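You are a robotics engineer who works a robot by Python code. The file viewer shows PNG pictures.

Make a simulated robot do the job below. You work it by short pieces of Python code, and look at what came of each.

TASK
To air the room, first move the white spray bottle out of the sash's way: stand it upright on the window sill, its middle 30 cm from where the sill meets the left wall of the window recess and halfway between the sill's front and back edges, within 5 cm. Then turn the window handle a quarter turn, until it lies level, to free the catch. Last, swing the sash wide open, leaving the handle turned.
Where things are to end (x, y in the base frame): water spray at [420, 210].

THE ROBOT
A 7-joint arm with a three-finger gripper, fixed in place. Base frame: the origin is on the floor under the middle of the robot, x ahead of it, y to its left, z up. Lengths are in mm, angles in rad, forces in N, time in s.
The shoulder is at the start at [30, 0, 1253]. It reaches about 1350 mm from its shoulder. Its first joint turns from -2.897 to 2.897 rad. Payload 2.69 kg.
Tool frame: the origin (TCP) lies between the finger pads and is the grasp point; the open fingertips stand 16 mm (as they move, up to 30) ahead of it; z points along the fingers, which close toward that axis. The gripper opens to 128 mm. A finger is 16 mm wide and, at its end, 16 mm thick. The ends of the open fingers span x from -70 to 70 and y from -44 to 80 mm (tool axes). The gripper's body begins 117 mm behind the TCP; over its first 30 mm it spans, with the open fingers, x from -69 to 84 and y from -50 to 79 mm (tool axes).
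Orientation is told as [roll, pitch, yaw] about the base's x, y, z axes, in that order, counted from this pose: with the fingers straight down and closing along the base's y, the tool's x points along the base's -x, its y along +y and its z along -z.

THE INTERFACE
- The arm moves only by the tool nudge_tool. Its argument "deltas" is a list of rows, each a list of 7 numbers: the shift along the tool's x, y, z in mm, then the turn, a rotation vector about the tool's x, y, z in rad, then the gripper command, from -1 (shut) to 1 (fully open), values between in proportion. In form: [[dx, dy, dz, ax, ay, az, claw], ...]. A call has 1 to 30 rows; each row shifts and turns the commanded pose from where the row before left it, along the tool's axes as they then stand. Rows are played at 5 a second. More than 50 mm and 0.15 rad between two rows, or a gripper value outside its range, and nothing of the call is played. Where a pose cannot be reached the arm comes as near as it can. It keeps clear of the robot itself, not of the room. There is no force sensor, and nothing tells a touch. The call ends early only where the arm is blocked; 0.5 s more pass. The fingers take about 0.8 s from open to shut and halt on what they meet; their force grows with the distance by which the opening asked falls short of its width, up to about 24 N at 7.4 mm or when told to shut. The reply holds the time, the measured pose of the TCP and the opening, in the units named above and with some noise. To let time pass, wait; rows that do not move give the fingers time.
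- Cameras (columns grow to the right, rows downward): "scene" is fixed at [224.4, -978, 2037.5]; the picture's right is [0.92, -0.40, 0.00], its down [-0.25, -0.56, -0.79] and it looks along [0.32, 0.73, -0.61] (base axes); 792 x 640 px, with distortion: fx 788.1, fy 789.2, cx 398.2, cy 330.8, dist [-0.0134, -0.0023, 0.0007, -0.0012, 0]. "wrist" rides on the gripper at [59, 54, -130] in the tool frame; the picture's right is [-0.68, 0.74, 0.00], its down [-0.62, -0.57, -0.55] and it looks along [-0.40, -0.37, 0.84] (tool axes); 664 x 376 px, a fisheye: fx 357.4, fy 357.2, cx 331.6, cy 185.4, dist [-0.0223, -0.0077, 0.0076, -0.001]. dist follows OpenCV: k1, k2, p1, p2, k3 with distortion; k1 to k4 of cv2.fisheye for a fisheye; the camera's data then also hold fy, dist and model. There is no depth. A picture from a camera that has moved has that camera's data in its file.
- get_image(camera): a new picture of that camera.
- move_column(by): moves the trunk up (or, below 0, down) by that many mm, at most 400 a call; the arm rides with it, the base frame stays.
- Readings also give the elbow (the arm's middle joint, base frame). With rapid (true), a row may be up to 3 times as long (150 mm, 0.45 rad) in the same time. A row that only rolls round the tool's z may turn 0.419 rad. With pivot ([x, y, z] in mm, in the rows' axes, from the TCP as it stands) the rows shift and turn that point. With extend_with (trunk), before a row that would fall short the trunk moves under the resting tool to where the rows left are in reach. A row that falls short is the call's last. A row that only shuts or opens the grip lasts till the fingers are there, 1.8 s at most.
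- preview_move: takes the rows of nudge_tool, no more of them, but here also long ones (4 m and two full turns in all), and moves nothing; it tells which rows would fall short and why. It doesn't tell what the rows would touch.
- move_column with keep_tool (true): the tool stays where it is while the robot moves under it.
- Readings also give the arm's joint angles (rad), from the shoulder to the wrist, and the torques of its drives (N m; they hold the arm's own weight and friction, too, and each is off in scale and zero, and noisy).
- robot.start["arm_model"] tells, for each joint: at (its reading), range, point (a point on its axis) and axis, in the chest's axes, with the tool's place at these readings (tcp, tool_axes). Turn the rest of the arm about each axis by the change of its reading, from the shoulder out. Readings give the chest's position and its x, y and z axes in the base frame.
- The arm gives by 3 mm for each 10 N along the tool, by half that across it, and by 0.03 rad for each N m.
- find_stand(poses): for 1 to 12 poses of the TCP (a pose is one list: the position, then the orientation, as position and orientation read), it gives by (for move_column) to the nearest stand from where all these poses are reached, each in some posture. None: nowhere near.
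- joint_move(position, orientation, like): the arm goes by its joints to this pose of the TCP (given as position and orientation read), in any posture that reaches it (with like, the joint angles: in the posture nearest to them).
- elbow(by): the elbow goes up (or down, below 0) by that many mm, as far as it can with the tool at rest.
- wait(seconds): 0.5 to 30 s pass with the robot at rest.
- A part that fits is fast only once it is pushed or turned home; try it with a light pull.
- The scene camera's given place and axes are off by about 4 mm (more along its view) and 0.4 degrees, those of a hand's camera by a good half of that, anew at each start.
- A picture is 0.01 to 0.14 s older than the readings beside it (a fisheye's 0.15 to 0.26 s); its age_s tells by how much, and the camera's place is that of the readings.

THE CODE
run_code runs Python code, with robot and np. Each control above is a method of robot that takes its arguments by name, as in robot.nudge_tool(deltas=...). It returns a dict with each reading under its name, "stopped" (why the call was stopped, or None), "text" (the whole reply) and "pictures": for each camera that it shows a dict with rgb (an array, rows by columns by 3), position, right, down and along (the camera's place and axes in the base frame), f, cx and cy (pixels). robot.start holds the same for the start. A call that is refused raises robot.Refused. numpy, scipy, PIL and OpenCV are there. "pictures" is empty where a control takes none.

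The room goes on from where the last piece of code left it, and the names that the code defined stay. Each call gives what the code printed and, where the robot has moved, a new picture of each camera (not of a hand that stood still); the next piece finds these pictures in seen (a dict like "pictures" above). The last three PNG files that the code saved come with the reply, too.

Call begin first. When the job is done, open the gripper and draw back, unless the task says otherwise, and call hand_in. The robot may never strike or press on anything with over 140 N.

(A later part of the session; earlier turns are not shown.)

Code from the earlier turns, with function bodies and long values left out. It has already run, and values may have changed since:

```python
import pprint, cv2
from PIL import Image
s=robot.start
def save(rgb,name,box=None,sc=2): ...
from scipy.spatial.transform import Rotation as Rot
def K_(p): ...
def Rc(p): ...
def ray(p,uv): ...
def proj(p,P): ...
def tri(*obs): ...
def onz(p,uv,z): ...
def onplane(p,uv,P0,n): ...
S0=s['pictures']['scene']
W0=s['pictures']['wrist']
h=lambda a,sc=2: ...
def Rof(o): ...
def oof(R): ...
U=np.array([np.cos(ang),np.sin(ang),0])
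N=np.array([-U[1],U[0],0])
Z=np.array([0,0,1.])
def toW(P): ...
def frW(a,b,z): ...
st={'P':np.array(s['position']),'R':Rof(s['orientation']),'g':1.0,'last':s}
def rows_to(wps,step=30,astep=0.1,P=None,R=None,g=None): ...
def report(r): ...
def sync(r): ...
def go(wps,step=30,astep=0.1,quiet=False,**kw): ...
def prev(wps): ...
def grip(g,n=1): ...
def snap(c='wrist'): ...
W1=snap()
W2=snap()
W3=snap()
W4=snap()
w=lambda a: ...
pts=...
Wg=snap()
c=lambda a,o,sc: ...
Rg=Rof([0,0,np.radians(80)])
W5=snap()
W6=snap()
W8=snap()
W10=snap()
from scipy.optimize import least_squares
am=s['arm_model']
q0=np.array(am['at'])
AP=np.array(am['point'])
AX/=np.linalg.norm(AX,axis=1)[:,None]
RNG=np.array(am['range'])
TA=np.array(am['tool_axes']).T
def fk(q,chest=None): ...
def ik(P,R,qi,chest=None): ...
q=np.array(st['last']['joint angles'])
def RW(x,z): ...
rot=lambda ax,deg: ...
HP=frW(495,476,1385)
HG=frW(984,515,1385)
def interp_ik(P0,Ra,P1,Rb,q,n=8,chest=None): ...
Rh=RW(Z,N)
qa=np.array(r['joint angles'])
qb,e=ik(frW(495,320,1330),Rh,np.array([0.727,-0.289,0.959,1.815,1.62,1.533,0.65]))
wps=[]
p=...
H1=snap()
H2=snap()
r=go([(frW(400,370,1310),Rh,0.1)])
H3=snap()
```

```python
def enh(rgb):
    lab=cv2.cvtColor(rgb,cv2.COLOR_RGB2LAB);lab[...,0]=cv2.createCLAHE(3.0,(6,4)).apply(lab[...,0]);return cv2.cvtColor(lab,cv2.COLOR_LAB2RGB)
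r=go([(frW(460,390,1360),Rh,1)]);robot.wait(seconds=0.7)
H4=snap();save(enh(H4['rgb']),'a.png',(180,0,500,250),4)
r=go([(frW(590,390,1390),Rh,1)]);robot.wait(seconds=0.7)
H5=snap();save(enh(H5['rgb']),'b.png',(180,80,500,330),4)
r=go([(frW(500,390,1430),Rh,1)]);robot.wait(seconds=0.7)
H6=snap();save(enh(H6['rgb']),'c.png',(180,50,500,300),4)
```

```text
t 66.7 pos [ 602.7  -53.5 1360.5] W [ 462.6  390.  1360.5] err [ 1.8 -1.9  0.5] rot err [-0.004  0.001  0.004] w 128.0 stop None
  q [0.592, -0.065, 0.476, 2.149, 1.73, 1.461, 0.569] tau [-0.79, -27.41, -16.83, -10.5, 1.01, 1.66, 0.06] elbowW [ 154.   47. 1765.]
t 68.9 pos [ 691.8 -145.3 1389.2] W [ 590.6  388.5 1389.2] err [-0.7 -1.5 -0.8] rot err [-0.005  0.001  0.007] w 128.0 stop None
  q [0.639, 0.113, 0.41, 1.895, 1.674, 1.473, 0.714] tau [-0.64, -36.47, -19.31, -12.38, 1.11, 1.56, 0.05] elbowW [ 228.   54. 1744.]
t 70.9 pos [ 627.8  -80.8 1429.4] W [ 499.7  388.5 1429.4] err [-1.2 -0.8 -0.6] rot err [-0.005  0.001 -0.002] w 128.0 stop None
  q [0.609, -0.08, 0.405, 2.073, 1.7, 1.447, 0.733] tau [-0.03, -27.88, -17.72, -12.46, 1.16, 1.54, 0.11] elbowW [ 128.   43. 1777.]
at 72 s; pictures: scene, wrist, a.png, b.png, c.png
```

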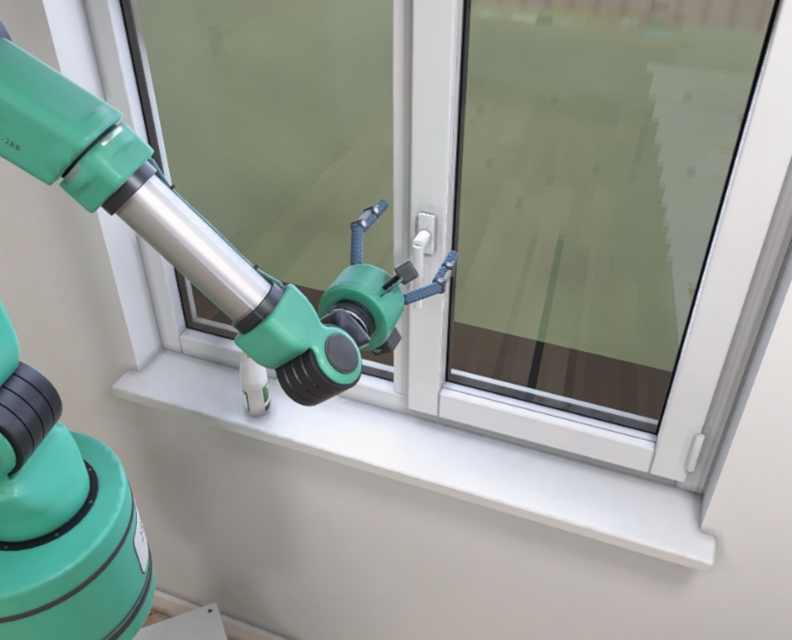

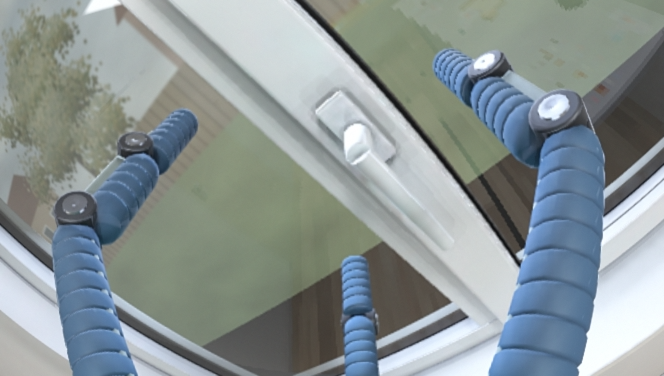

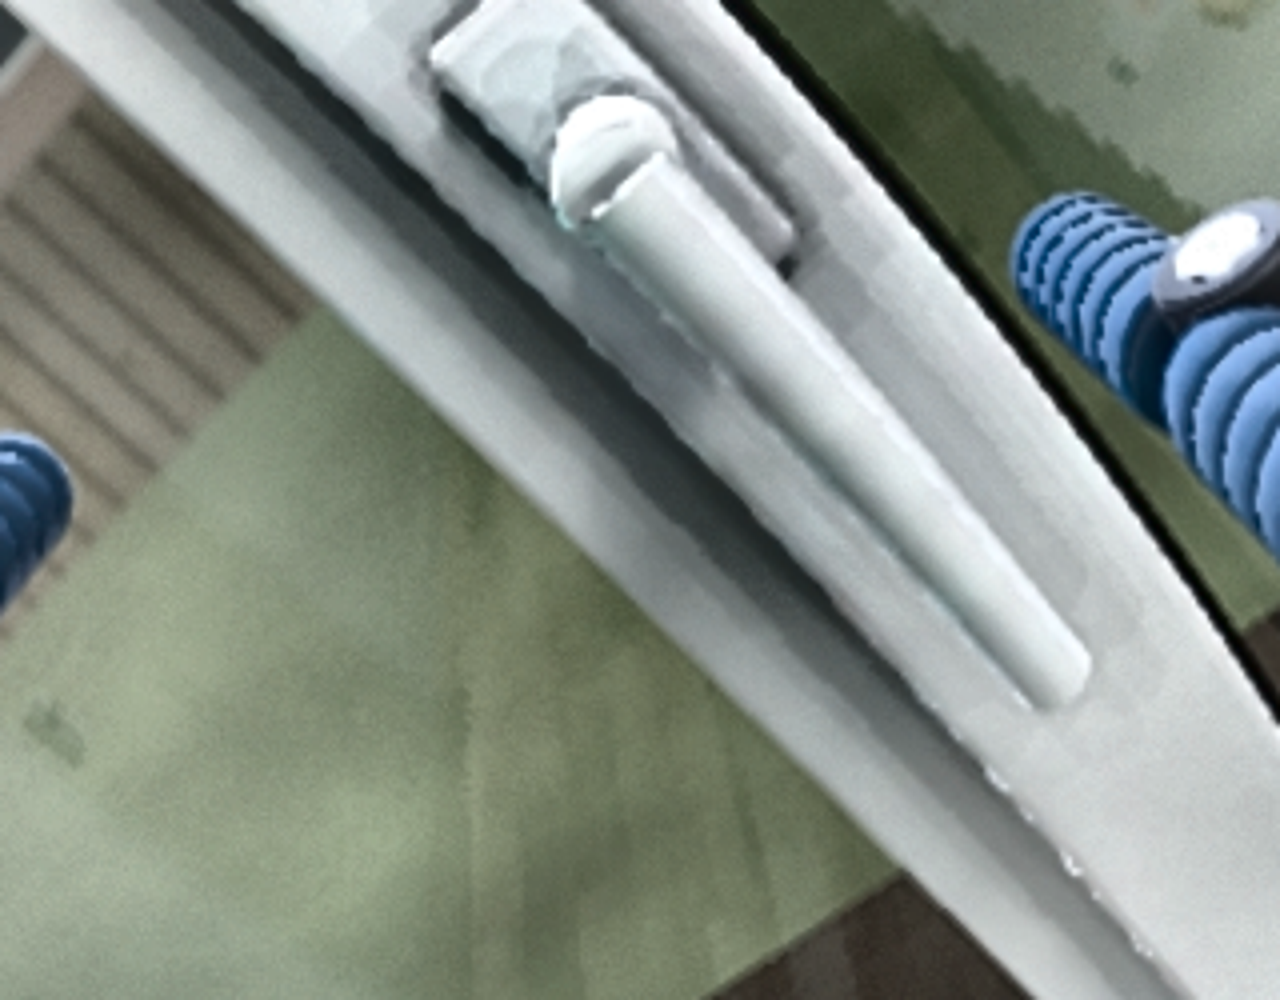

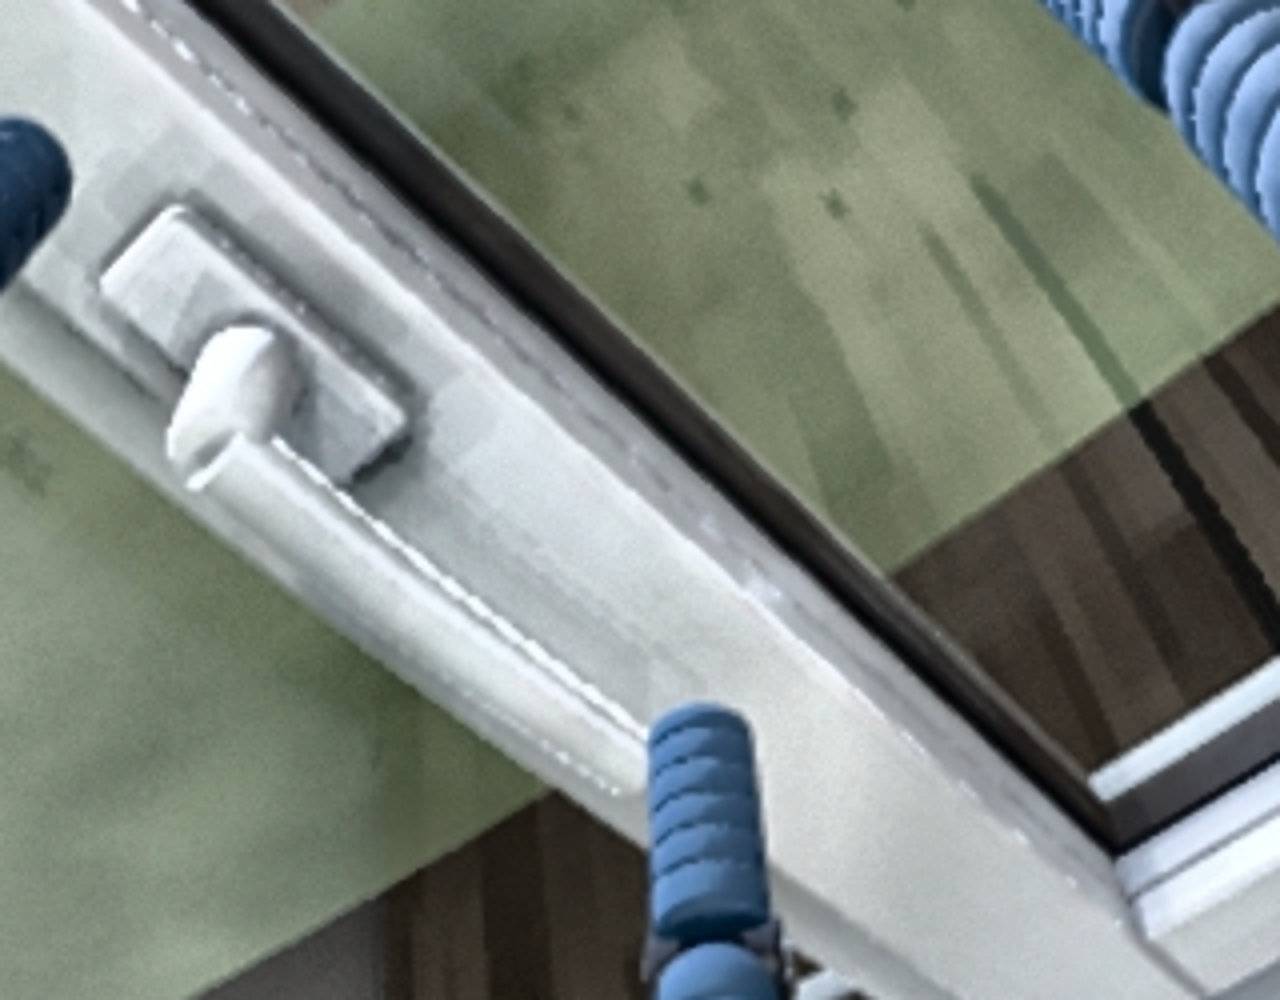

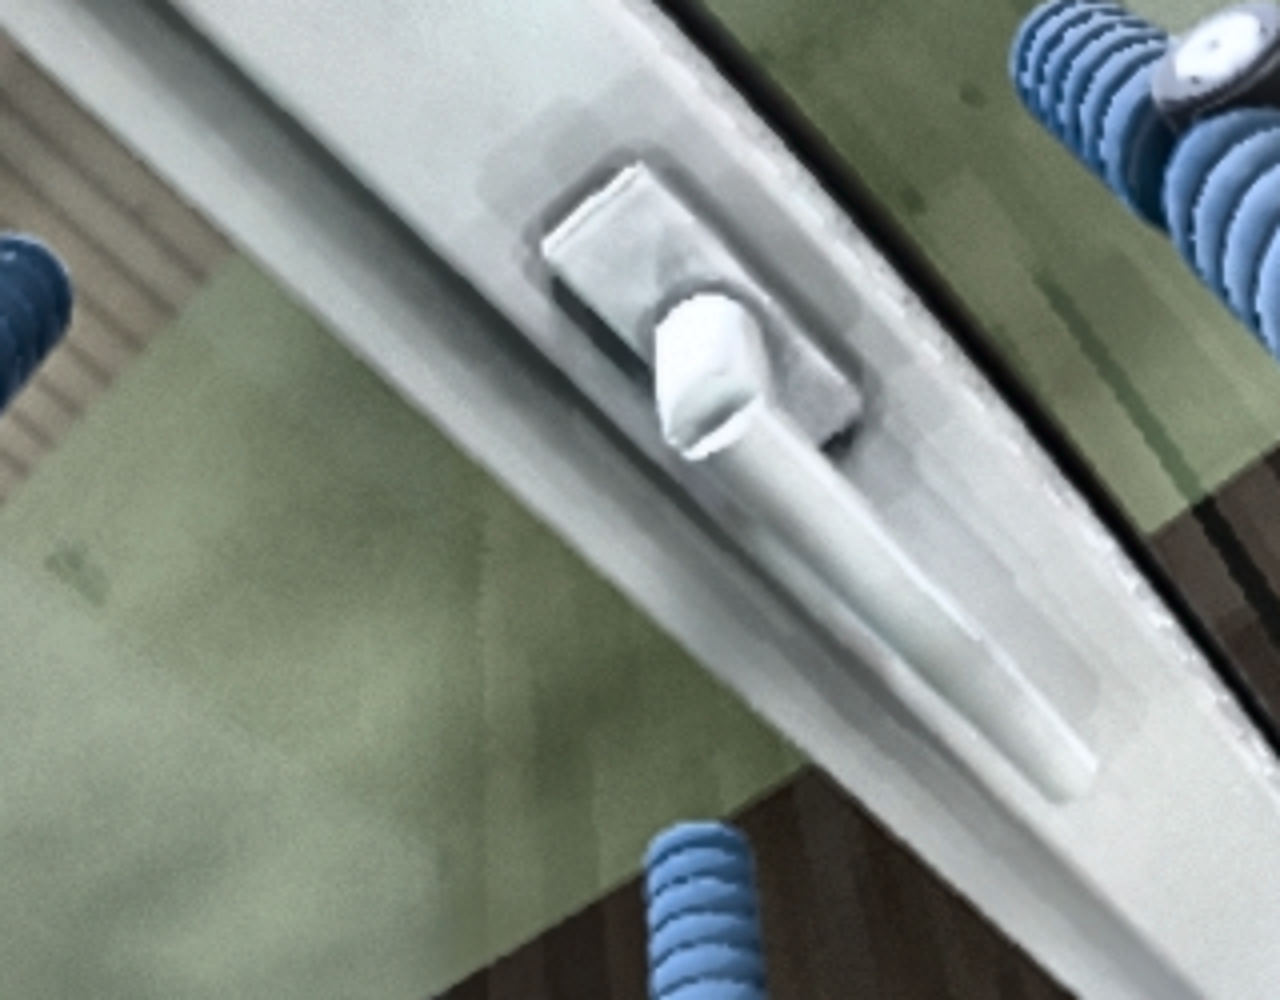

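```python
c4=lambda a:c(a,(180,0),4);c5=lambda a:c(a,(180,80),4);c6=lambda a:c(a,(180,50),4)
hp={'plate TL':[(H4,c4((435,65))),(H5,c5((102,288))),(H6,c6((548,258)))],
'plate TR':[(H5,c5((175,212))),(H6,c6((642,175)))],
'plate BR':[(H4,c4((795,240))),(H5,c5((403,422))),(H6,c6((861,410)))],
'lever top L':[(H4,c4((595,217))),(H5,c5((193,488))),(H6,c6((692,459)))],
'lever top R':[(H4,c4((660,155))),(H5,c5((245,440))),(H6,c6((755,410)))],
'tip':[(H4,c4((1067,690))),(H6,c6((1080,790))),(H1,w((900,313))),(H3,w((1115,156))),(W4,w((546,705))),(W2,w((1543,724)))],
'sash BL':[(H3,w((1290,594))),(W4,w((688,434))),(W3,w((1055,465)))],
'stile inner':[(H3,w((1378,532))),(W4,w((603,430))),(W3,w((965,461)))],
}
for k,v in hp.items():
    X,e=tri(*v);print(k,toW(X).round(1),e)
# lever edges -> vertical tangent planes
def edge_line(p,uv):
    o,d=ray(p,uv);o=toW(o);d=toW(d);n=np.array([d[1],-d[0]]);n/=np.linalg.norm(n);return n,n@o[:2]
E=[(H4,c4((860,385)),+1),(H4,c4((805,450)),-1),(H5,c5((450,585)),+1),(H5,c5((400,660)),-1),(H6,c6((920,590)),+1),(H6,c6((860,625)),-1),(W4,w((545,800)),-1),(W4,w((497,800)),+1)]
for i in range(0,len(E),2):
    n1,d1=edge_line(*E[i][:2]);n2,d2=edge_line(*E[i+1][:2]);X=np.array([495,475]);print(n1,round(d1-n1@X,1),round(d2-n2@X,1))
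```

```text
plate TL [ 475.3  510.8 1419.6] [0.4, 2.1, 1.8]
plate TR [ 499.5  512.9 1419.6] [1.8, 1.8]
plate BR [ 500.4  507.6 1354.1] [0.5, 1.8, 1.4]
lever top L [ 482.1  468.2 1386.7] [1.0, 1.3, 1.8]
lever top R [ 495.5  471.4 1386. ] [0.8, 1.5, 2.3]
tip [ 490.2  475.  1265. ] [1.0, 3.5, 3.7, 2.0, 4.6, 4.2]
sash BL [463.3 519.4 986.7] [4.6, 2.8, 2.5]
stile inner [523.4 521.7 982.9] [5.2, 3.4, 2.5]
[0.996 0.094] 0.1 -13.6
[0.829 0.559] 2.8 -15.4
[0.963 0.269] -3.1 -16.0
[ 0.958 -0.285] -8.6 9.0
at 72 s; pictures: none, as the robot has not moved
```

```python
allp={k:list(v) for k,v in pts.items() if k not in('collar','recRB','sashBR','handle tip','sashBL','stileL inner bottom')}
allp.update({k:list(v) for k,v in hp.items()})
for k,a in [('head top rear R',(865,368)),('head top front R',(666,186)),('head top front L',(728,125)),('head top rear L',(925,315))]: allp[k].append((W5,w(a)))
allp['sash BL']+=[(W1,w((1162,423))),(S0,h((816,817)))]
allp['stile inner']+=[(W1,w((1090,418))),(S0,h((876,832)))]
allp['stileR inner bottom']+=[(S0,c((797,565),(490,360),5)),(W6,w((465,388)))]
allp['sillFR']+=[(S0,c((1115,1020),(490,360),5)),(W6,w((218,168))),(W5,w((279,134)))]
allp['recRF']+=[(S0,c((1055,845),(490,360),5)),(W6,w((285,268))),(W5,w((340,223)))]
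allp['hinge top']+=[(S0,c((1052,380),(490,360),5)),(W6,w((233,556))),(W5,w((300,461)))]
allp['tip']+=[(S0,c((383,945),(370,190),8))]
allp['plate TL']+=[(S0,c((388,205),(370,190),8))]
allp['plate TR']+=[(S0,c((518,222),(370,190),8))]
allp['plate BR']+=[(S0,c((503,515),(370,190),8))]
allp['trigger tip']+=[(S0,c((390,440),(490,360),5))]
allp['label corner top']+=[(S0,c((293,628),(490,360),5))]
allp['label corner bot']+=[(S0,c((278,718),(490,360),5))]
allp['fixed glass BL']=[(S0,h((374,657))),(Wg,w((1338,517))),(W8,w((1302,351))),(W10,w((1249,292)))]
allp['fixed glass BR']=[(Wg,w((748,504))),(W8,w((328,459))),(W10,w((373,392)))]
allp['recLF']=[(S0,h((277,741))),(Wg,w((1403,380))),(W8,w((1362,101))),(W10,w((1302,73)))]
cal={'fisheye':np.zeros(6),'radial':np.zeros(6)}
def cc(p,x=None):
    x=cal[p['model']] if x is None else x
    R=Rc(p);R2=R@Rot.from_rotvec(x[3:]).as_matrix();q=dict(p);q['position']=p['position']+R@x[:3];q['right'],q['down'],q['along']=R2.T;return q
def resid(x):
    out=[]
    for k,v in allp.items():
        ob=[(cc(p,x[:6] if p['model']=='fisheye' else x[6:]),uv) for p,uv in v]
        X,_=tri(*ob)
        for p,uv in ob: out+=list((proj(p,X)-uv)/1.0)
    return np.r_[out,x[:3]/2,x[3:6]/0.004,x[6:9]/4,x[9:]/0.007]
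o=least_squares(resid,np.zeros(12),loss='soft_l1',x_scale=[1,1,1,.002,.002,.002]*2)
print(o.x,np.std(resid(np.zeros(12))),np.std(o.fun))
cal['fisheye'],cal['radial']=o.x[:6],o.x[6:]
tric=lambda *ob:tri(*[(cc(p),uv) for p,uv in ob])
for k,v in allp.items():
    X,e=tric(*v);print(k,toW(X).round(1),e)
A=[];B=[]
for i in range(0,len(E),2):
    n1,d1=edge_line(cc(E[i][0]),E[i][1]);n2,d2=edge_line(cc(E[i+1][0]),E[i+1][1]);A.append((n1+n2)/2);B.append((d1+d2)/2)
x=np.linalg.lstsq(np.array(A),np.array(B),rcond=None)[0];print('lever axis',x,np.array(A)@x-B)
```

```text
[ 2.221 -1.109 -1.187 -0.003  0.002 -0.001 -2.017  1.79   0.434 -0.001
  0.    -0.001] 1.204138713453575 0.8957824805368639
sillFR [1045.1  397.9  942.6] [0.0, 2.1, 1.8, 2.3, 0.6, 1.8, 0.7]
recRF [1019.5  458.5  947.2] [1.1, 0.7, 2.0, 1.3, 1.8, 0.7]
glassBR [ 914.3  551.6 1051.5] [1.3, 0.9, 0.5]
glassBL [ 529.2  540.4 1064.5] [1.9, 2.2, 0.7]
stileR inner bottom [918.1 518.1 989.2] [0.4, 1.5, 1.2, 2.2]
hinge top [ 979.6  517.  1102. ] [1.5, 1.0, 3.1, 0.7, 2.5, 0.8]
head top rear R [ 747.9  470.8 1165.2] [1.2, 1.2, 0.7, 0.6]
head top front R [ 788.6  414.4 1169.4] [1.0, 1.2, 0.9, 0.8]
head top front L [ 772.4  401.6 1169.3] [2.5, 1.8, 2.1, 1.3]
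head top rear L [ 731.5  457.6 1165.2] [2.1, 1.5, 0.3, 0.6]
trigger tip [ 778.3  408.8 1100.5] [0.9, 1.5, 2.1, 0.9, 2.4]
label corner top [ 760.2  405.1 1007.8] [1.5, 2.4, 0.8, 0.8]
label corner bot [760.9 406.6 959.1] [0.9, 1.8, 1.2, 1.5]
plate TL [ 477.9  509.4 1418.4] [0.3, 2.3, 1.5, 0.8]
plate TR [ 502.9  511.6 1418.4] [1.6, 1.9, 0.8]
plate BR [ 503.3  507.2 1352.9] [0.4, 1.6, 1.5, 0.6]
lever top L [ 484.8  467.5 1385.6] [0.9, 1.2, 1.7]
lever top R [ 498.2  470.7 1384.9] [0.9, 1.4, 2.2]
tip [ 491.7  472.5 1265.5] [0.7, 3.1, 1.7, 0.9, 0.6, 1.7, 0.4]
sash BL [462.  514.6 992.2] [1.5, 1.1, 1.6, 1.4, 1.8]
stile inner [521.8 517.2 988.5] [1.4, 0.7, 1.7, 0.4, 0.2]
fixed glass BL [-71.3 565.6 999.1] [0.4, 1.4, 0.8, 0.7]
fixed glass BR [ 419.3  566.  1002.4] [1.2, 1.0, 1.8]
recLF [-122.4  450.2  956. ] [0.7, 1.4, 1.3, 0.3]
lever axis [490.823 471.126] [-0.496 -1.099  1.906 -0.463]
at 72 s; pictures: none, as the robot has not moved
```

```python
HP=frW(491,472,1385.5)
Ph=frW(485,471,1313)
r=go([(Ph-N*70,Rh,0.0)],step=25)
r=go([(Ph,Rh,0.0)],step=12);r=robot.wait(seconds=0.6);report(r)
H7=snap();im=enh(H7['rgb']).copy()
im=cv2.resize(im,None,fx=2.4,fy=2.4,interpolation=cv2.INTER_CUBIC)
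for z in (1385.5,1355,1325,1295,1265):
    u=(proj(cc(H7),frW(491,472,z))+.5)*2.4-.5;cv2.circle(im,tuple(int(x) for x in u),4,(255,0,0),-1)
Image.fromarray(im).save('a.png')
S=snap('scene');save(S['rgb'],'b.png',(320,190,500,390),5)
```

```text
t 73.1 pos [ 627.5  -61.8 1309.9] W [ 486.   401.7 1309.9] err [ 1.2 -0.2 -3.1] rot err [ 0.002 -0.007  0.003] w 63.7 stop None
  q [0.579, 0.033, 0.536, 2.079, 1.756, 1.478, 0.482] tau [-0.65, -32.16, -18.5, -9.63, 0.77, 1.84, 0.1] elbowW [ 211.   61. 1738.]
t 74.8 pos [ 674.8  -12.5 1312.7] W [ 484.4  470.  1312.7] err [-1.2 -0.2 -0.3] rot err [ 0.001 -0.005  0.007] w 63.7 stop None
  q [0.44, 0.058, 0.531, 2.04, 1.874, 1.408, 0.483] tau [-0.16, -33.54, -18.55, -9.75, 0.89, 1.76, 0.04] elbowW [ 215.   94. 1730.]
t 75.4 pos [ 674.7  -12.5 1312.7] W [ 484.3  469.9 1312.7] err [-1.3 -0.2 -0.3] rot err [ 0.001 -0.005  0.005] w 63.7 stop None
  q [0.44, 0.058, 0.531, 2.04, 1.876, 1.408, 0.483] tau [-0.31, -33.84, -19.05, -9.95, 0.81, 1.82, 0.08] elbowW [ 220.   92. 1733.]
at 75 s; pictures: scene, wrist, a.png, b.png
```

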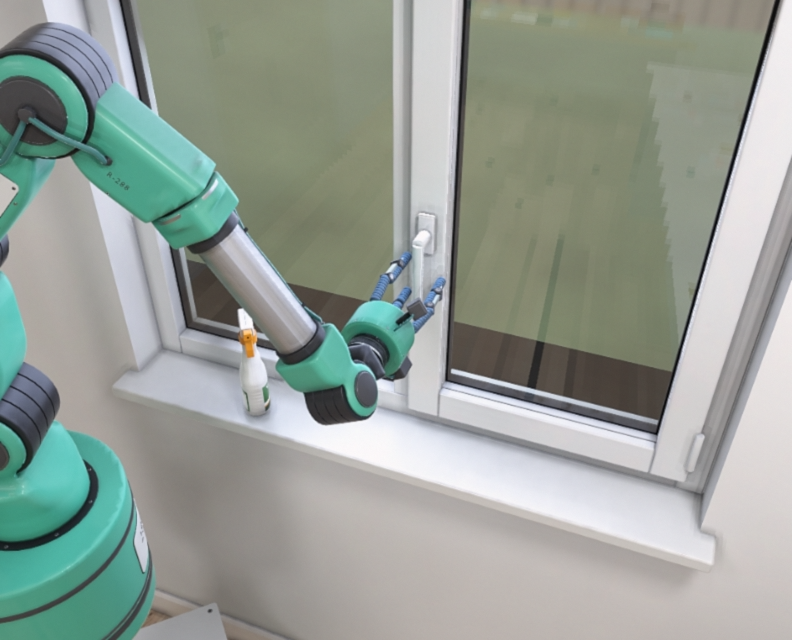

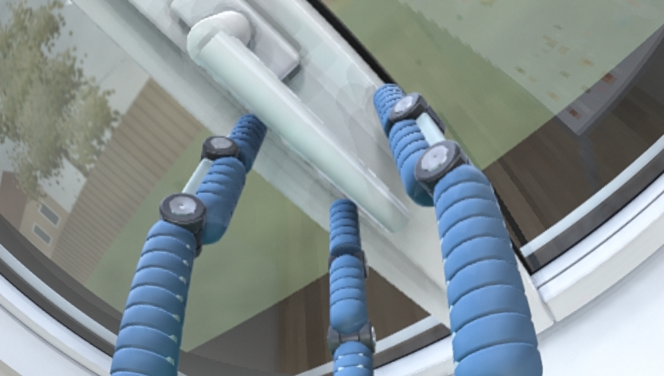

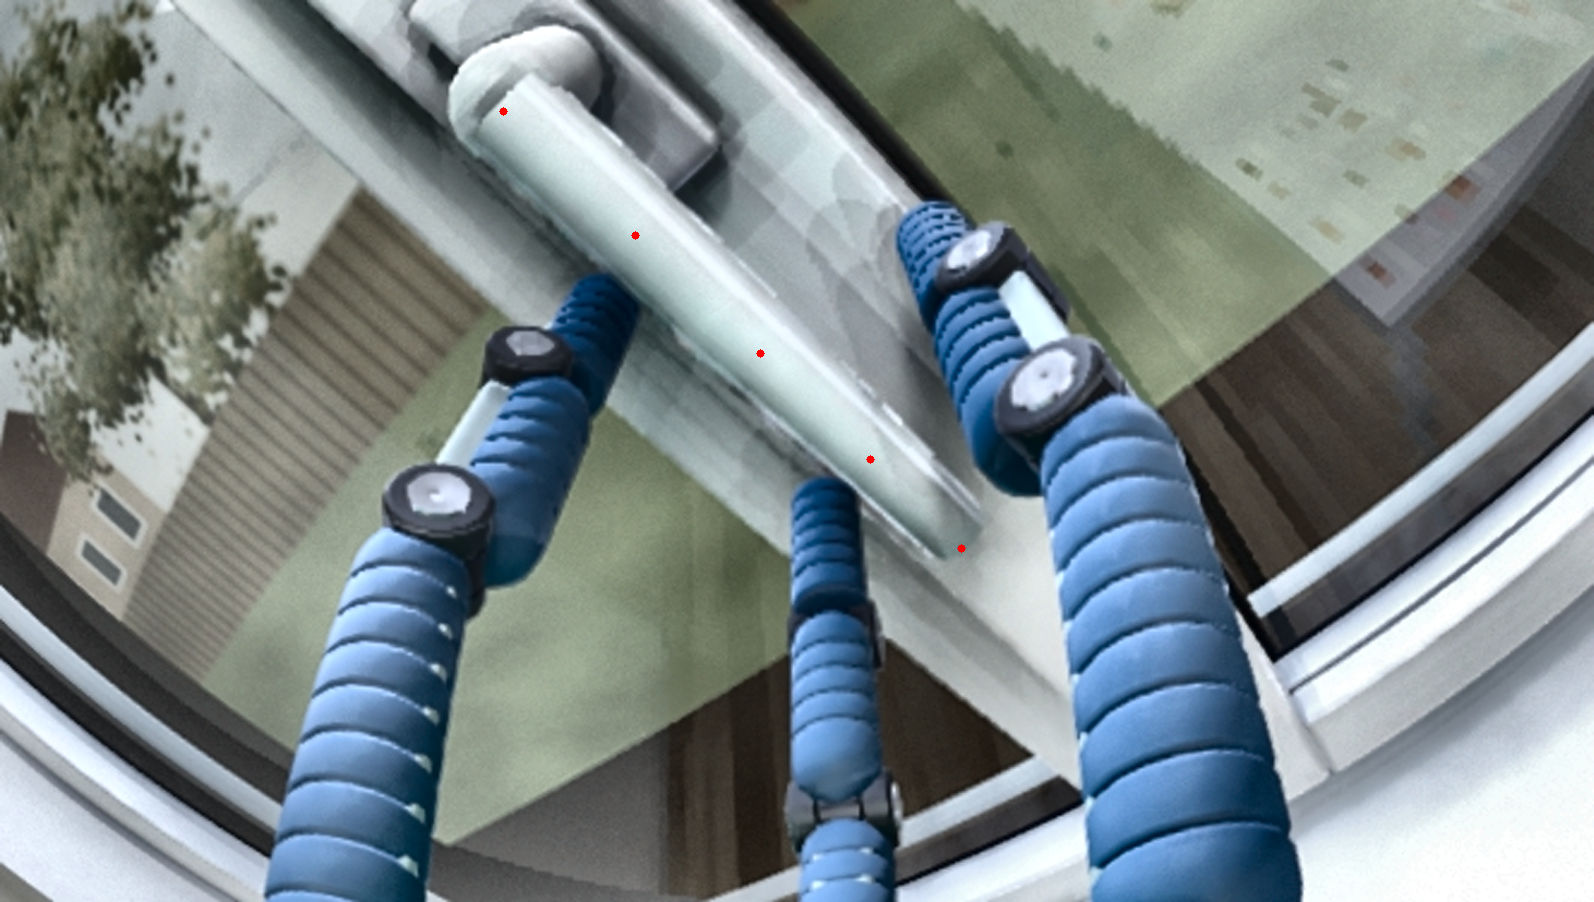

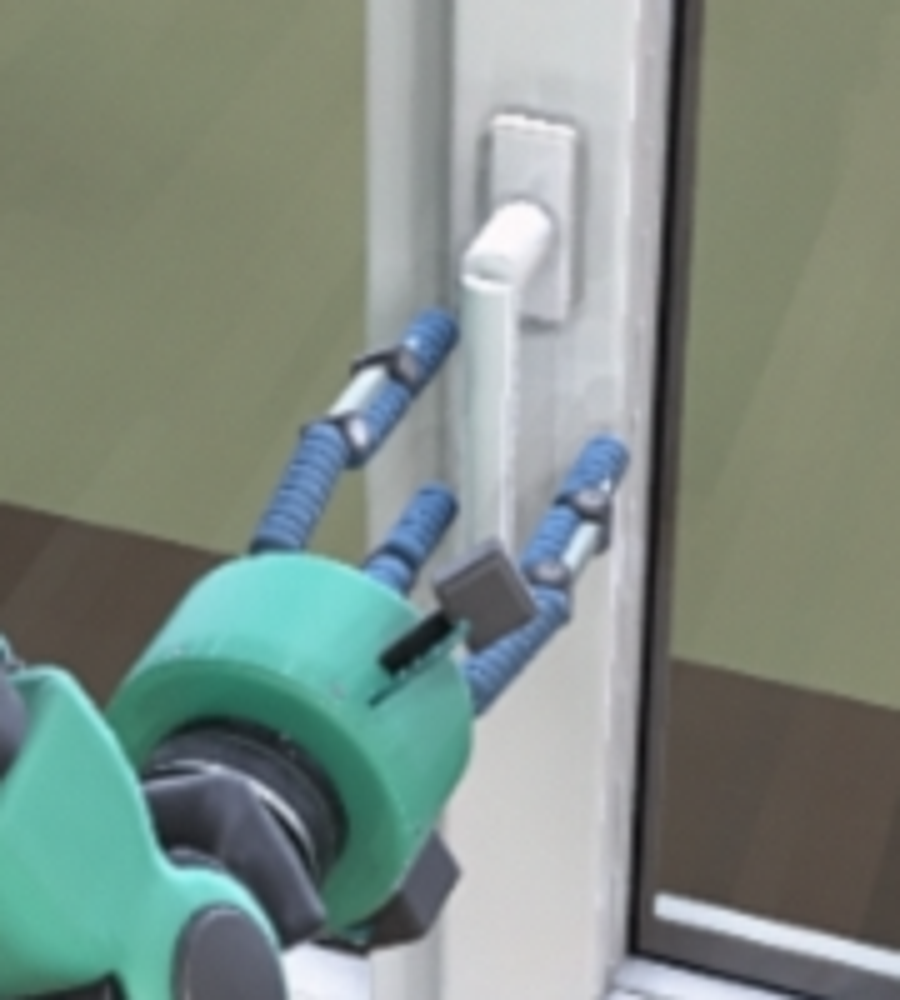

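```python
r=robot.nudge_tool(deltas=[[0,0,0,0,0,0,g] for g in (-0.3,-0.45,-0.55,-0.65,-0.8,-1,-1)]);st['g']=-1;report(r)
Sc=snap('scene')
def turnpose(d):
    M=rot(-N,d);return (HP+M@(Ph-HP),M@Rh,-1)
for d in (3,6,10):
    r=go([turnpose(d)],step=5,astep=0.03)
r=robot.wait(seconds=0.5);report(r)
H8=snap();save(enh(H8['rgb']),'a.png',None,2)
S=snap('scene');save(S['rgb'],'b.png',(320,190,500,390),5)
```

```text
t 77.5 pos [ 677.2  -13.3 1312.4] W [ 486.6  471.1 1312.4] err [ 1.2 -1.  -0.6] rot err [ 0.003 -0.003  0.   ] w 26.7 stop None
  q [0.44, 0.058, 0.531, 2.04, 1.88, 1.405, 0.487] tau [-3.22, -35.92, -18.68, -8.56, -0.39, 3.03, 0.1] elbowW [ 216.   92. 1734.]
t 78.2 pos [ 677.1  -13.4 1312.4] W [ 486.6  471.  1312.4] err [-1.5  1.6 -0.4] rot err [0.025 0.024 0.001] w 26.7 stop None
  q [0.44, 0.058, 0.532, 2.037, 1.878, 1.403, 0.471] tau [2.27, -34.5, -20.38, -12.85, 2.19, 1.37, -0.81] elbowW [ 216.   89. 1734.]
t 79.0 pos [ 675.7  -14.7 1313.1] W [ 486.6  469.1 1313.1] err [-5.6  3.   0.3] rot err [0.029 0.03  0.007] w 28.1 stop None
  q [0.443, 0.056, 0.534, 2.032, 1.868, 1.403, 0.435] tau [6.47, -33.62, -21.91, -17.01, 4.2, -0.35, -1.05] elbowW [ 216.   89. 1734.]
t 80.0 pos [ 680.4  -17.5 1312.9] W [ 491.9  470.5 1312.9] err [-4.5  3.8 -0.2] rot err [0.028 0.031 0.009] w 28.1 stop None
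  q [0.447, 0.058, 0.541, 2.018, 1.864, 1.401, 0.367] tau [7.75, -34.23, -22.87, -17.9, 4.39, -0.2, -1.09] elbowW [ 218.   94. 1729.]
t 80.5 pos [ 680.4  -17.5 1313. ] W [ 491.9  470.5 1313. ] err [-4.5  3.8 -0.1] rot err [0.025 0.027 0.005] w 28.2 stop None
  q [0.445, 0.058, 0.543, 2.018, 1.866, 1.403, 0.363] tau [6.98, -35.16, -22.24, -17.47, 4.69, -0.29, -1.16] elbowW [ 218.   94. 1729.]
at 80 s; pictures: scene, wrist, a.png, b.png
```

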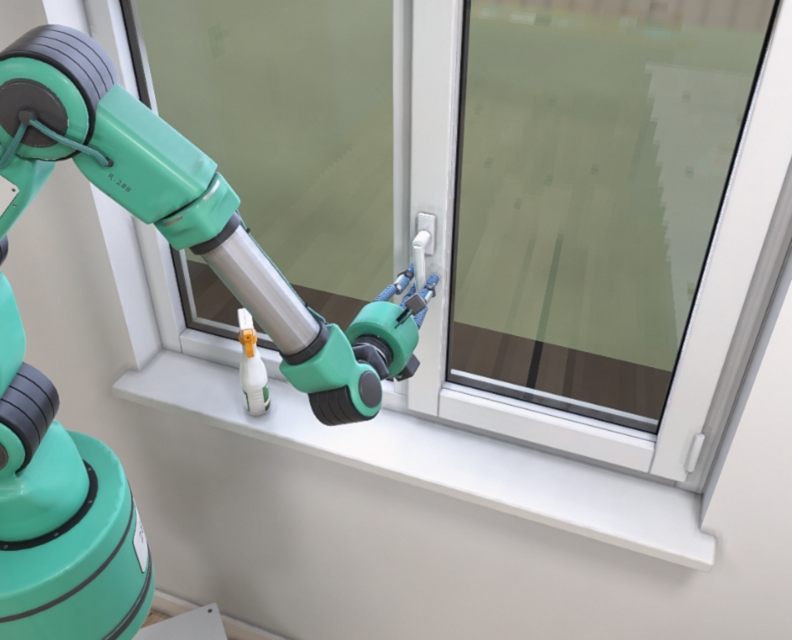

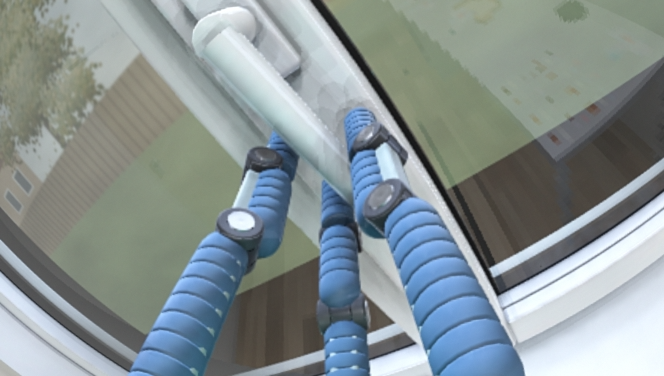

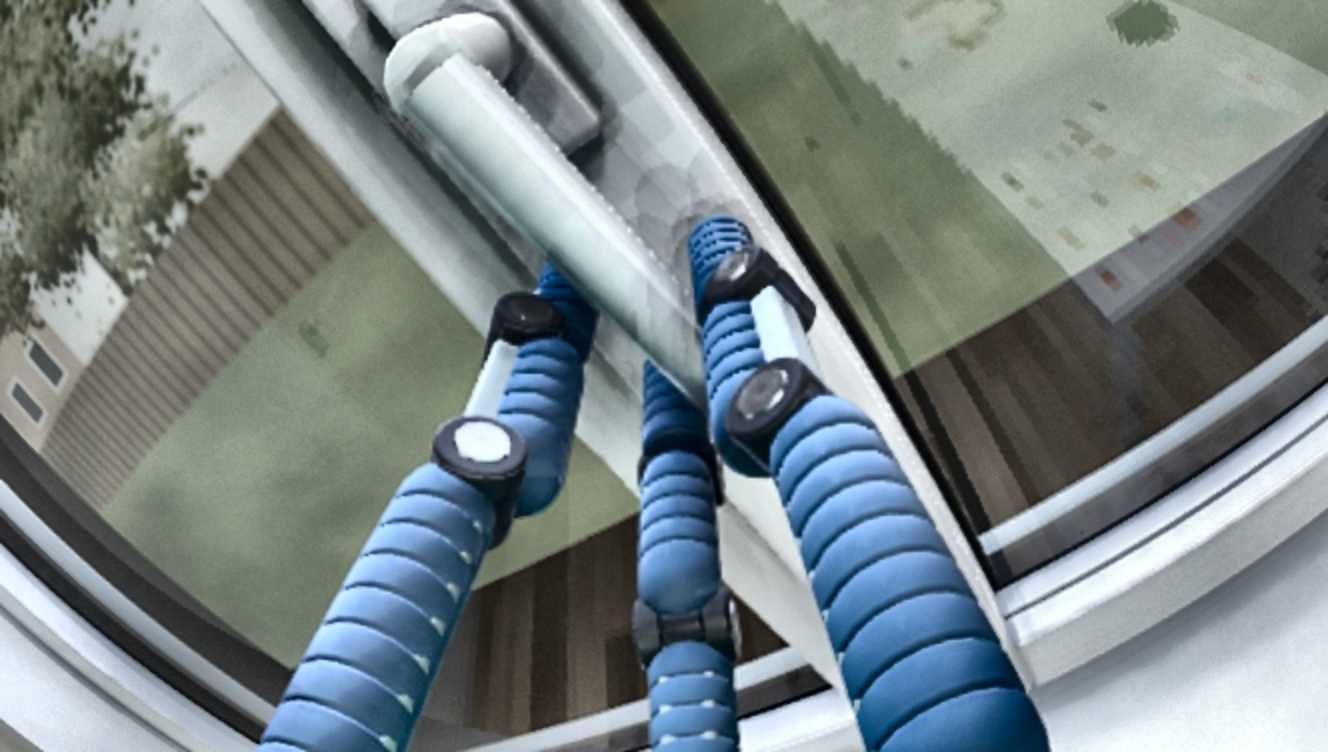

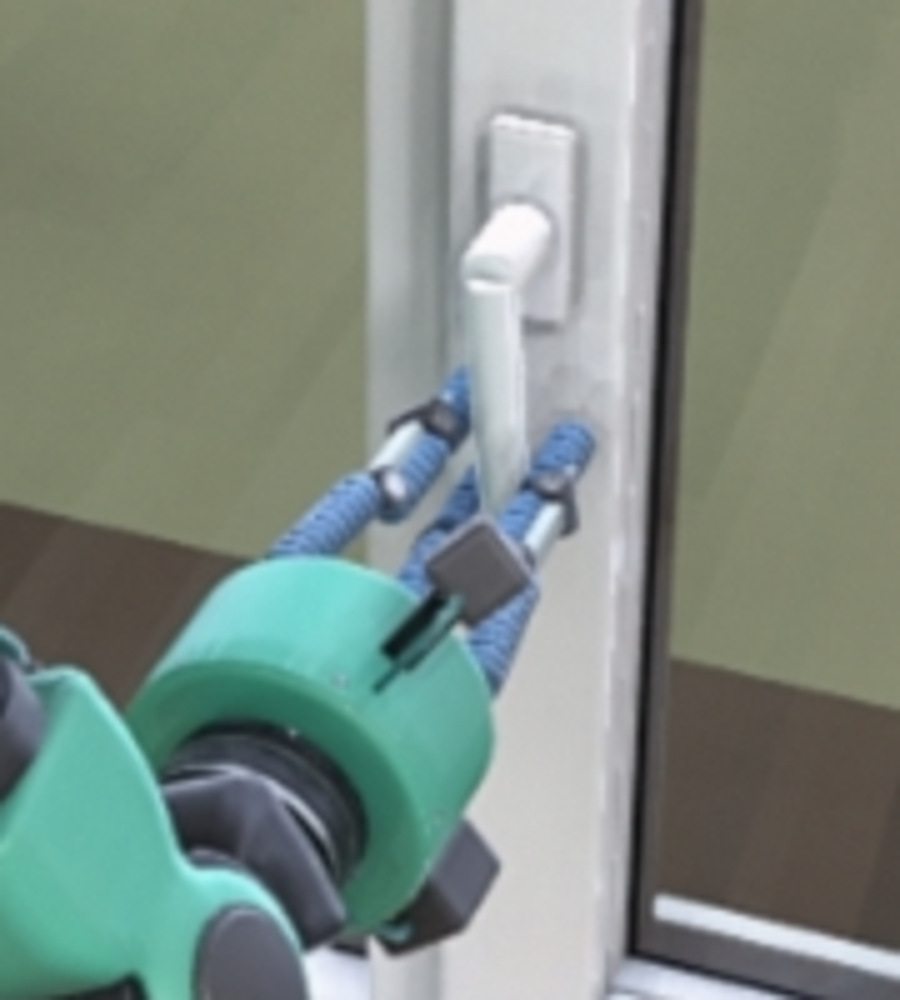

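```python
def hand_angle(r):
    Rm=Rof(r['orientation']);v=toW(np.array(r['position'])-HP);v0=toW(Ph+U*1.5-HP)
    return np.degrees(np.arctan2(v[0],-v[2])-np.arctan2(v0[0],-v0[2])),np.degrees(np.arctan2(-Rm[:,0]@U,Rm[2,0]))
for d in (15,22,30,40,50):
    r=go([turnpose(x) for x in np.linspace(d0 if 'd0' in globals() else 10,d,4)[1:]],step=6,astep=0.06);d0=d
    print('   angle',d,np.round(hand_angle(r),1))
    if r['stopped'] or np.linalg.norm(np.array(r['position'])-st['P'])>11 or r['width']>34: break
r=robot.wait(seconds=0.5)
H8=snap();save(enh(H8['rgb']),'a.png',None,2)
S=snap('scene');save(S['rgb'],'b.png',(340,170,520,370),5)
```

```text
t 81.3 pos [ 684.4  -21.4 1311.9] W [ 497.4  470.6 1311.9] err [-4.9  4.3 -2. ] rot err [0.03  0.032 0.007] w 28.2 stop None
  q [0.45, 0.059, 0.55, 2.0, 1.861, 1.403, 0.291] tau [7.43, -36.07, -23.87, -18.71, 4.84, -0.44, -0.85] elbowW [ 220.   92. 1731.]
   angle 15 [ 8.5 12.5]
t 82.3 pos [ 691.4  -26.5 1313.9] W [ 506.   471.9 1313.9] err [-4.   5.3 -2.1] rot err [0.03  0.034 0.004] w 28.2 stop None
  q [0.454, 0.061, 0.559, 1.976, 1.854, 1.4, 0.185] tau [8.0, -38.95, -24.57, -18.6, 5.02, 0.48, -1.02] elbowW [ 225.   91. 1726.]
   angle 22 [15.4 19.4]
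t 83.3 pos [ 697.6  -34.4 1316.2] W [ 516.   470.8 1316.2] err [-4.5  4.2 -3.5] rot err [0.029 0.036 0.003] w 29.0 stop None
  q [0.461, 0.061, 0.569, 1.95, 1.845, 1.396, 0.063] tau [6.18, -43.7, -26.16, -20.25, 5.02, 1.63, -1.06] elbowW [ 227.   90. 1725.]
   angle 30 [23.4 27.4]
t 84.2 pos [ 705.9  -43.  1321.4] W [ 527.9  470.6 1321.4] err [-3.9  3.3 -4.7] rot err [0.028 0.036 0.004] w 29.0 stop None
  q [0.468, 0.059, 0.581, 1.915, 1.833, 1.393, -0.091] tau [6.82, -43.91, -27.1, -20.74, 5.38, 2.14, -1.05] elbowW [ 229.   88. 1723.]
   angle 40 [33.5 37.4]
t 85.1 pos [ 712.   -49.5 1327.5] W [ 536.8  470.3 1327.5] err [-4.6  3.7 -6.8] rot err [0.03  0.036 0.005] w 29.2 stop None
  q [0.475, 0.054, 0.593, 1.887, 1.826, 1.391, -0.239] tau [5.29, -50.42, -29.69, -21.96, 5.39, 3.38, -0.89] elbowW [ 229.   87. 1718.]
   angle 50 [41.9 47.3]
at 86 s; pictures: scene, wrist, a.png, b.png
```

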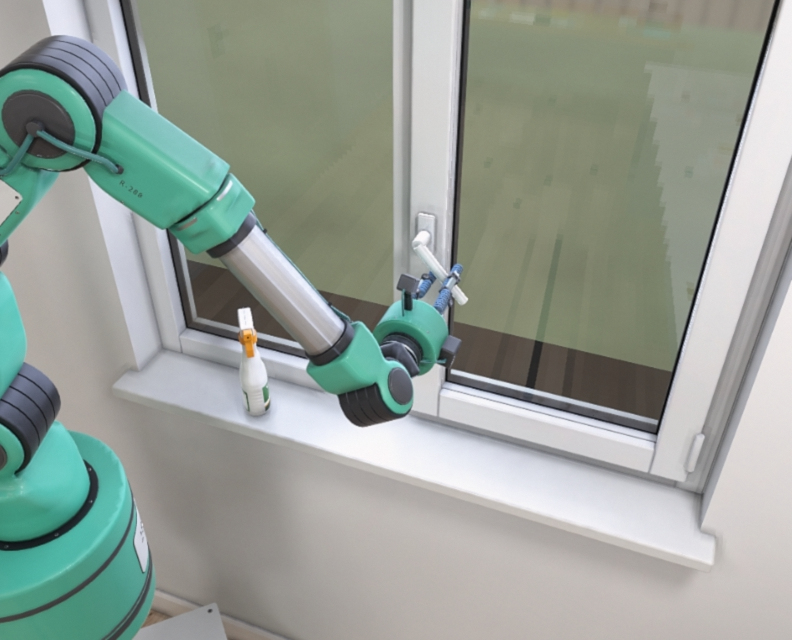

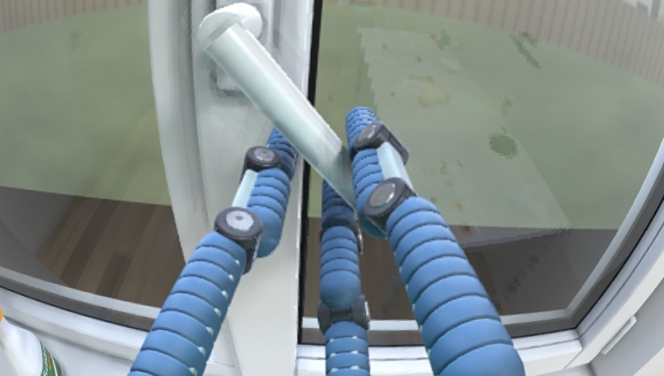

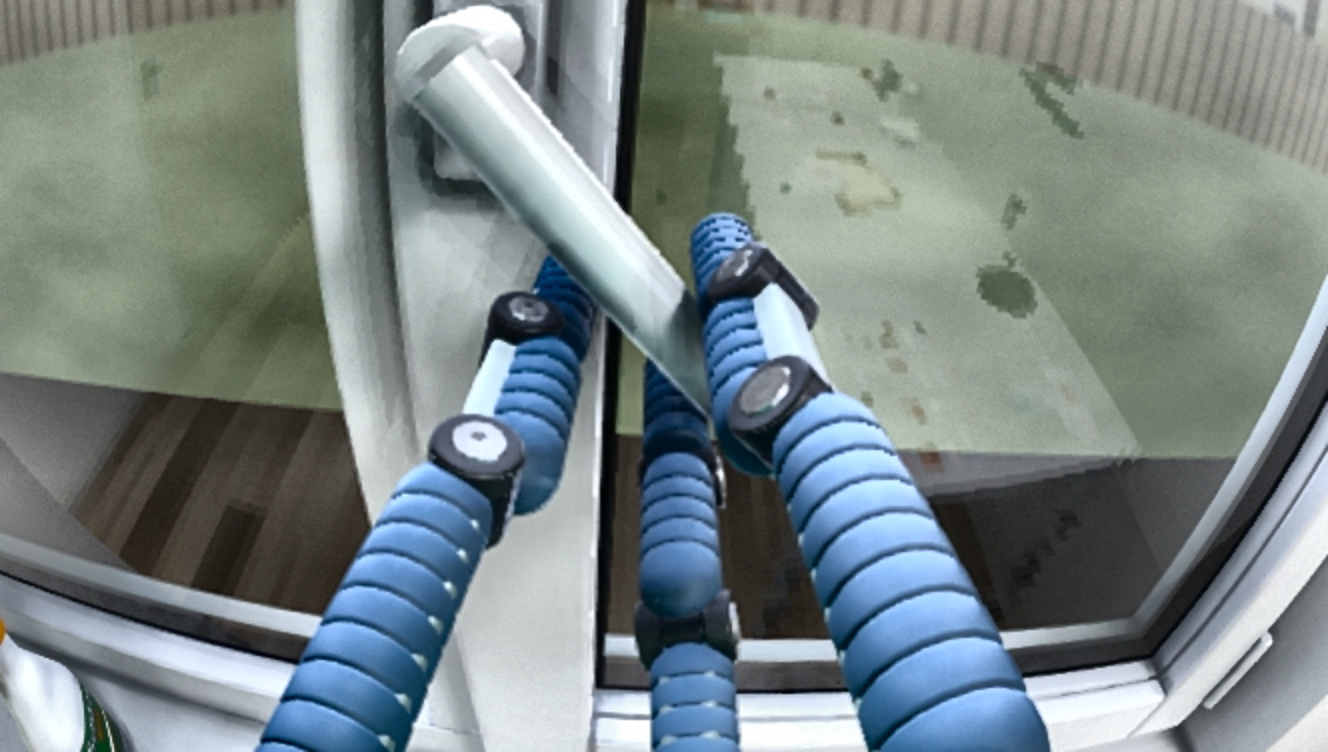

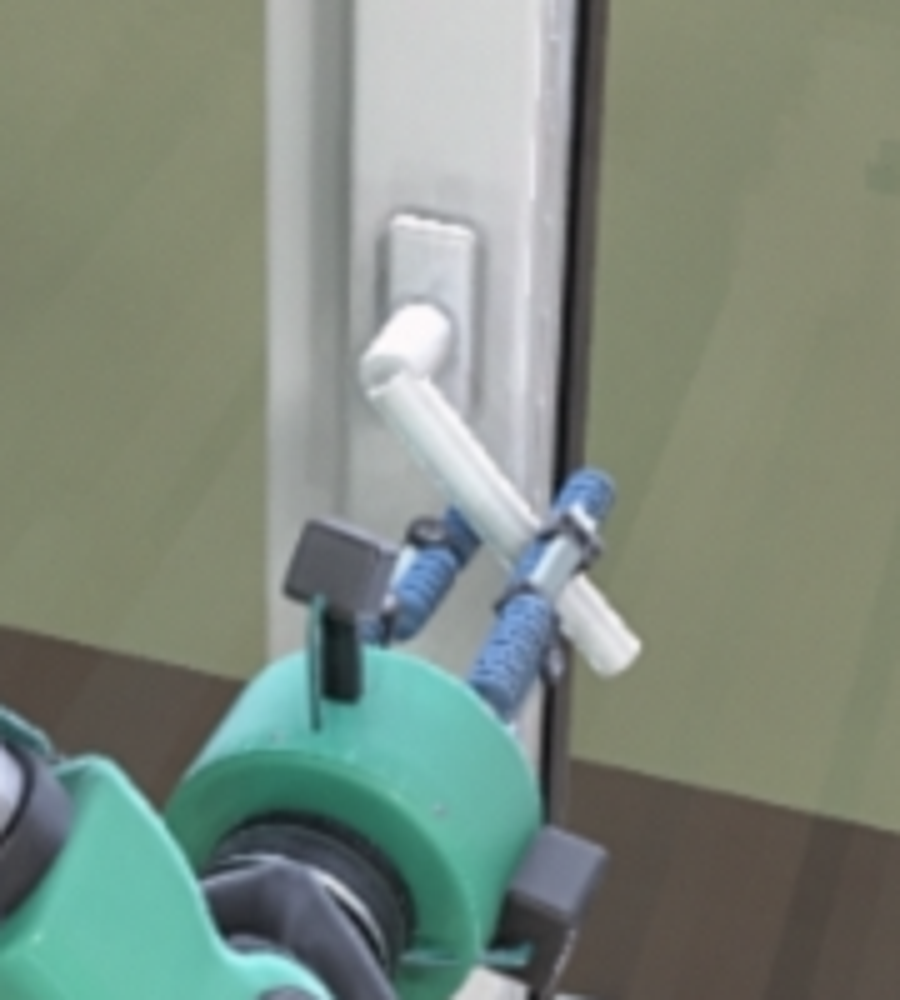

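```python
for d in (60,70,80,88):
    r=go([turnpose(x) for x in np.linspace(d0,d,4)[1:]],step=6,astep=0.06);d0=d
    print('   angle',d,np.round(hand_angle(r),1))
    if r['stopped'] or np.linalg.norm(np.array(r['position'])-st['P'])>13 or r['width']>34: break
r=robot.wait(seconds=0.5);report(r)
def hview():
    global H8,S
    H8=snap();save(enh(H8['rgb']),'a.png',None,2)
    S=snap('scene');im=cv2.resize(S['rgb'][190:320,390:530],None,fx=8,fy=8,interpolation=cv2.INTER_CUBIC)
    for d in (70,80,90,100):
        u=(proj(cc(S),HP+rot(-N,d)@(-Z*120))-(390,190)+.5)*8-.5;cv2.circle(im,tuple(int(x) for x in u),4,(255,0,0) if d==90 else (0,0,255),-1)
    u=(proj(cc(S),HP)-(390,190)+.5)*8-.5;cv2.circle(im,tuple(int(x) for x in u),4,(255,0,0),-1)
    Image.fromarray(im).save('b.png')
hview()
```

```text
t 86.6 pos [ 720.5  -56.8 1335.3] W [ 548.   471.2 1335.3] err [-1.8  2.1 -8.8] rot err [0.022 0.035 0.007] w 29.2 stop None
  q [0.48, 0.045, 0.602, 1.855, 1.812, 1.386, -0.389] tau [3.78, -52.68, -30.69, -22.0, 5.34, 3.9, -0.99] elbowW [ 228.   87. 1722.]
   angle 60 [52.2 57.7]
t 87.8 pos [ 726.2  -61.2 1347.7] W [ 555.1  472.2 1347.7] err [-0.5  2.2 -7.4] rot err [0.023 0.036 0.002] w 29.2 stop None
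  q [0.482, 0.031, 0.611, 1.831, 1.805, 1.377, -0.536] tau [1.14, -61.39, -34.0, -24.7, 5.64, 6.7, -0.4] elbowW [ 223.   86. 1719.]
   angle 70 [63.  67.6]
t 88.8 pos [ 731.9  -67.  1361.5] W [ 563.3  472.1 1361.5] err [ 2.1 -0.6 -5.5] rot err [ 0.013  0.025 -0.   ] w 28.6 stop None
  q [0.485, 0.012, 0.62, 1.806, 1.801, 1.37, -0.691] tau [-3.37, -64.43, -35.19, -23.72, 4.84, 8.7, -0.49] elbowW [ 215.   83. 1724.]
   angle 80 [75.2 78.5]
t 89.8 pos [ 733.4  -68.7 1372.1] W [ 565.5  472.  1372.1] err [ 2.3 -0.9 -4.9] rot err [ 0.012  0.027 -0.005] w 28.3 stop None
  q [0.487, -0.005, 0.627, 1.792, 1.794, 1.361, -0.803] tau [-4.0, -65.73, -34.67, -21.52, 4.0, 9.08, -0.44] elbowW [ 207.   81. 1727.]
   angle 88 [83.4 86.4]
t 90.3 pos [ 733.4  -68.7 1372.2] W [ 565.5  472.  1372.2] err [ 2.3 -0.9 -4.8] rot err [ 0.013  0.028 -0.003] w 28.3 stop None
  q [0.487, -0.005, 0.627, 1.792, 1.796, 1.361, -0.805] tau [-4.04, -65.34, -34.66, -21.76, 3.94, 9.03, -0.52] elbowW [ 207.   81. 1727.]
at 90 s; pictures: scene, wrist, a.png, b.png
```

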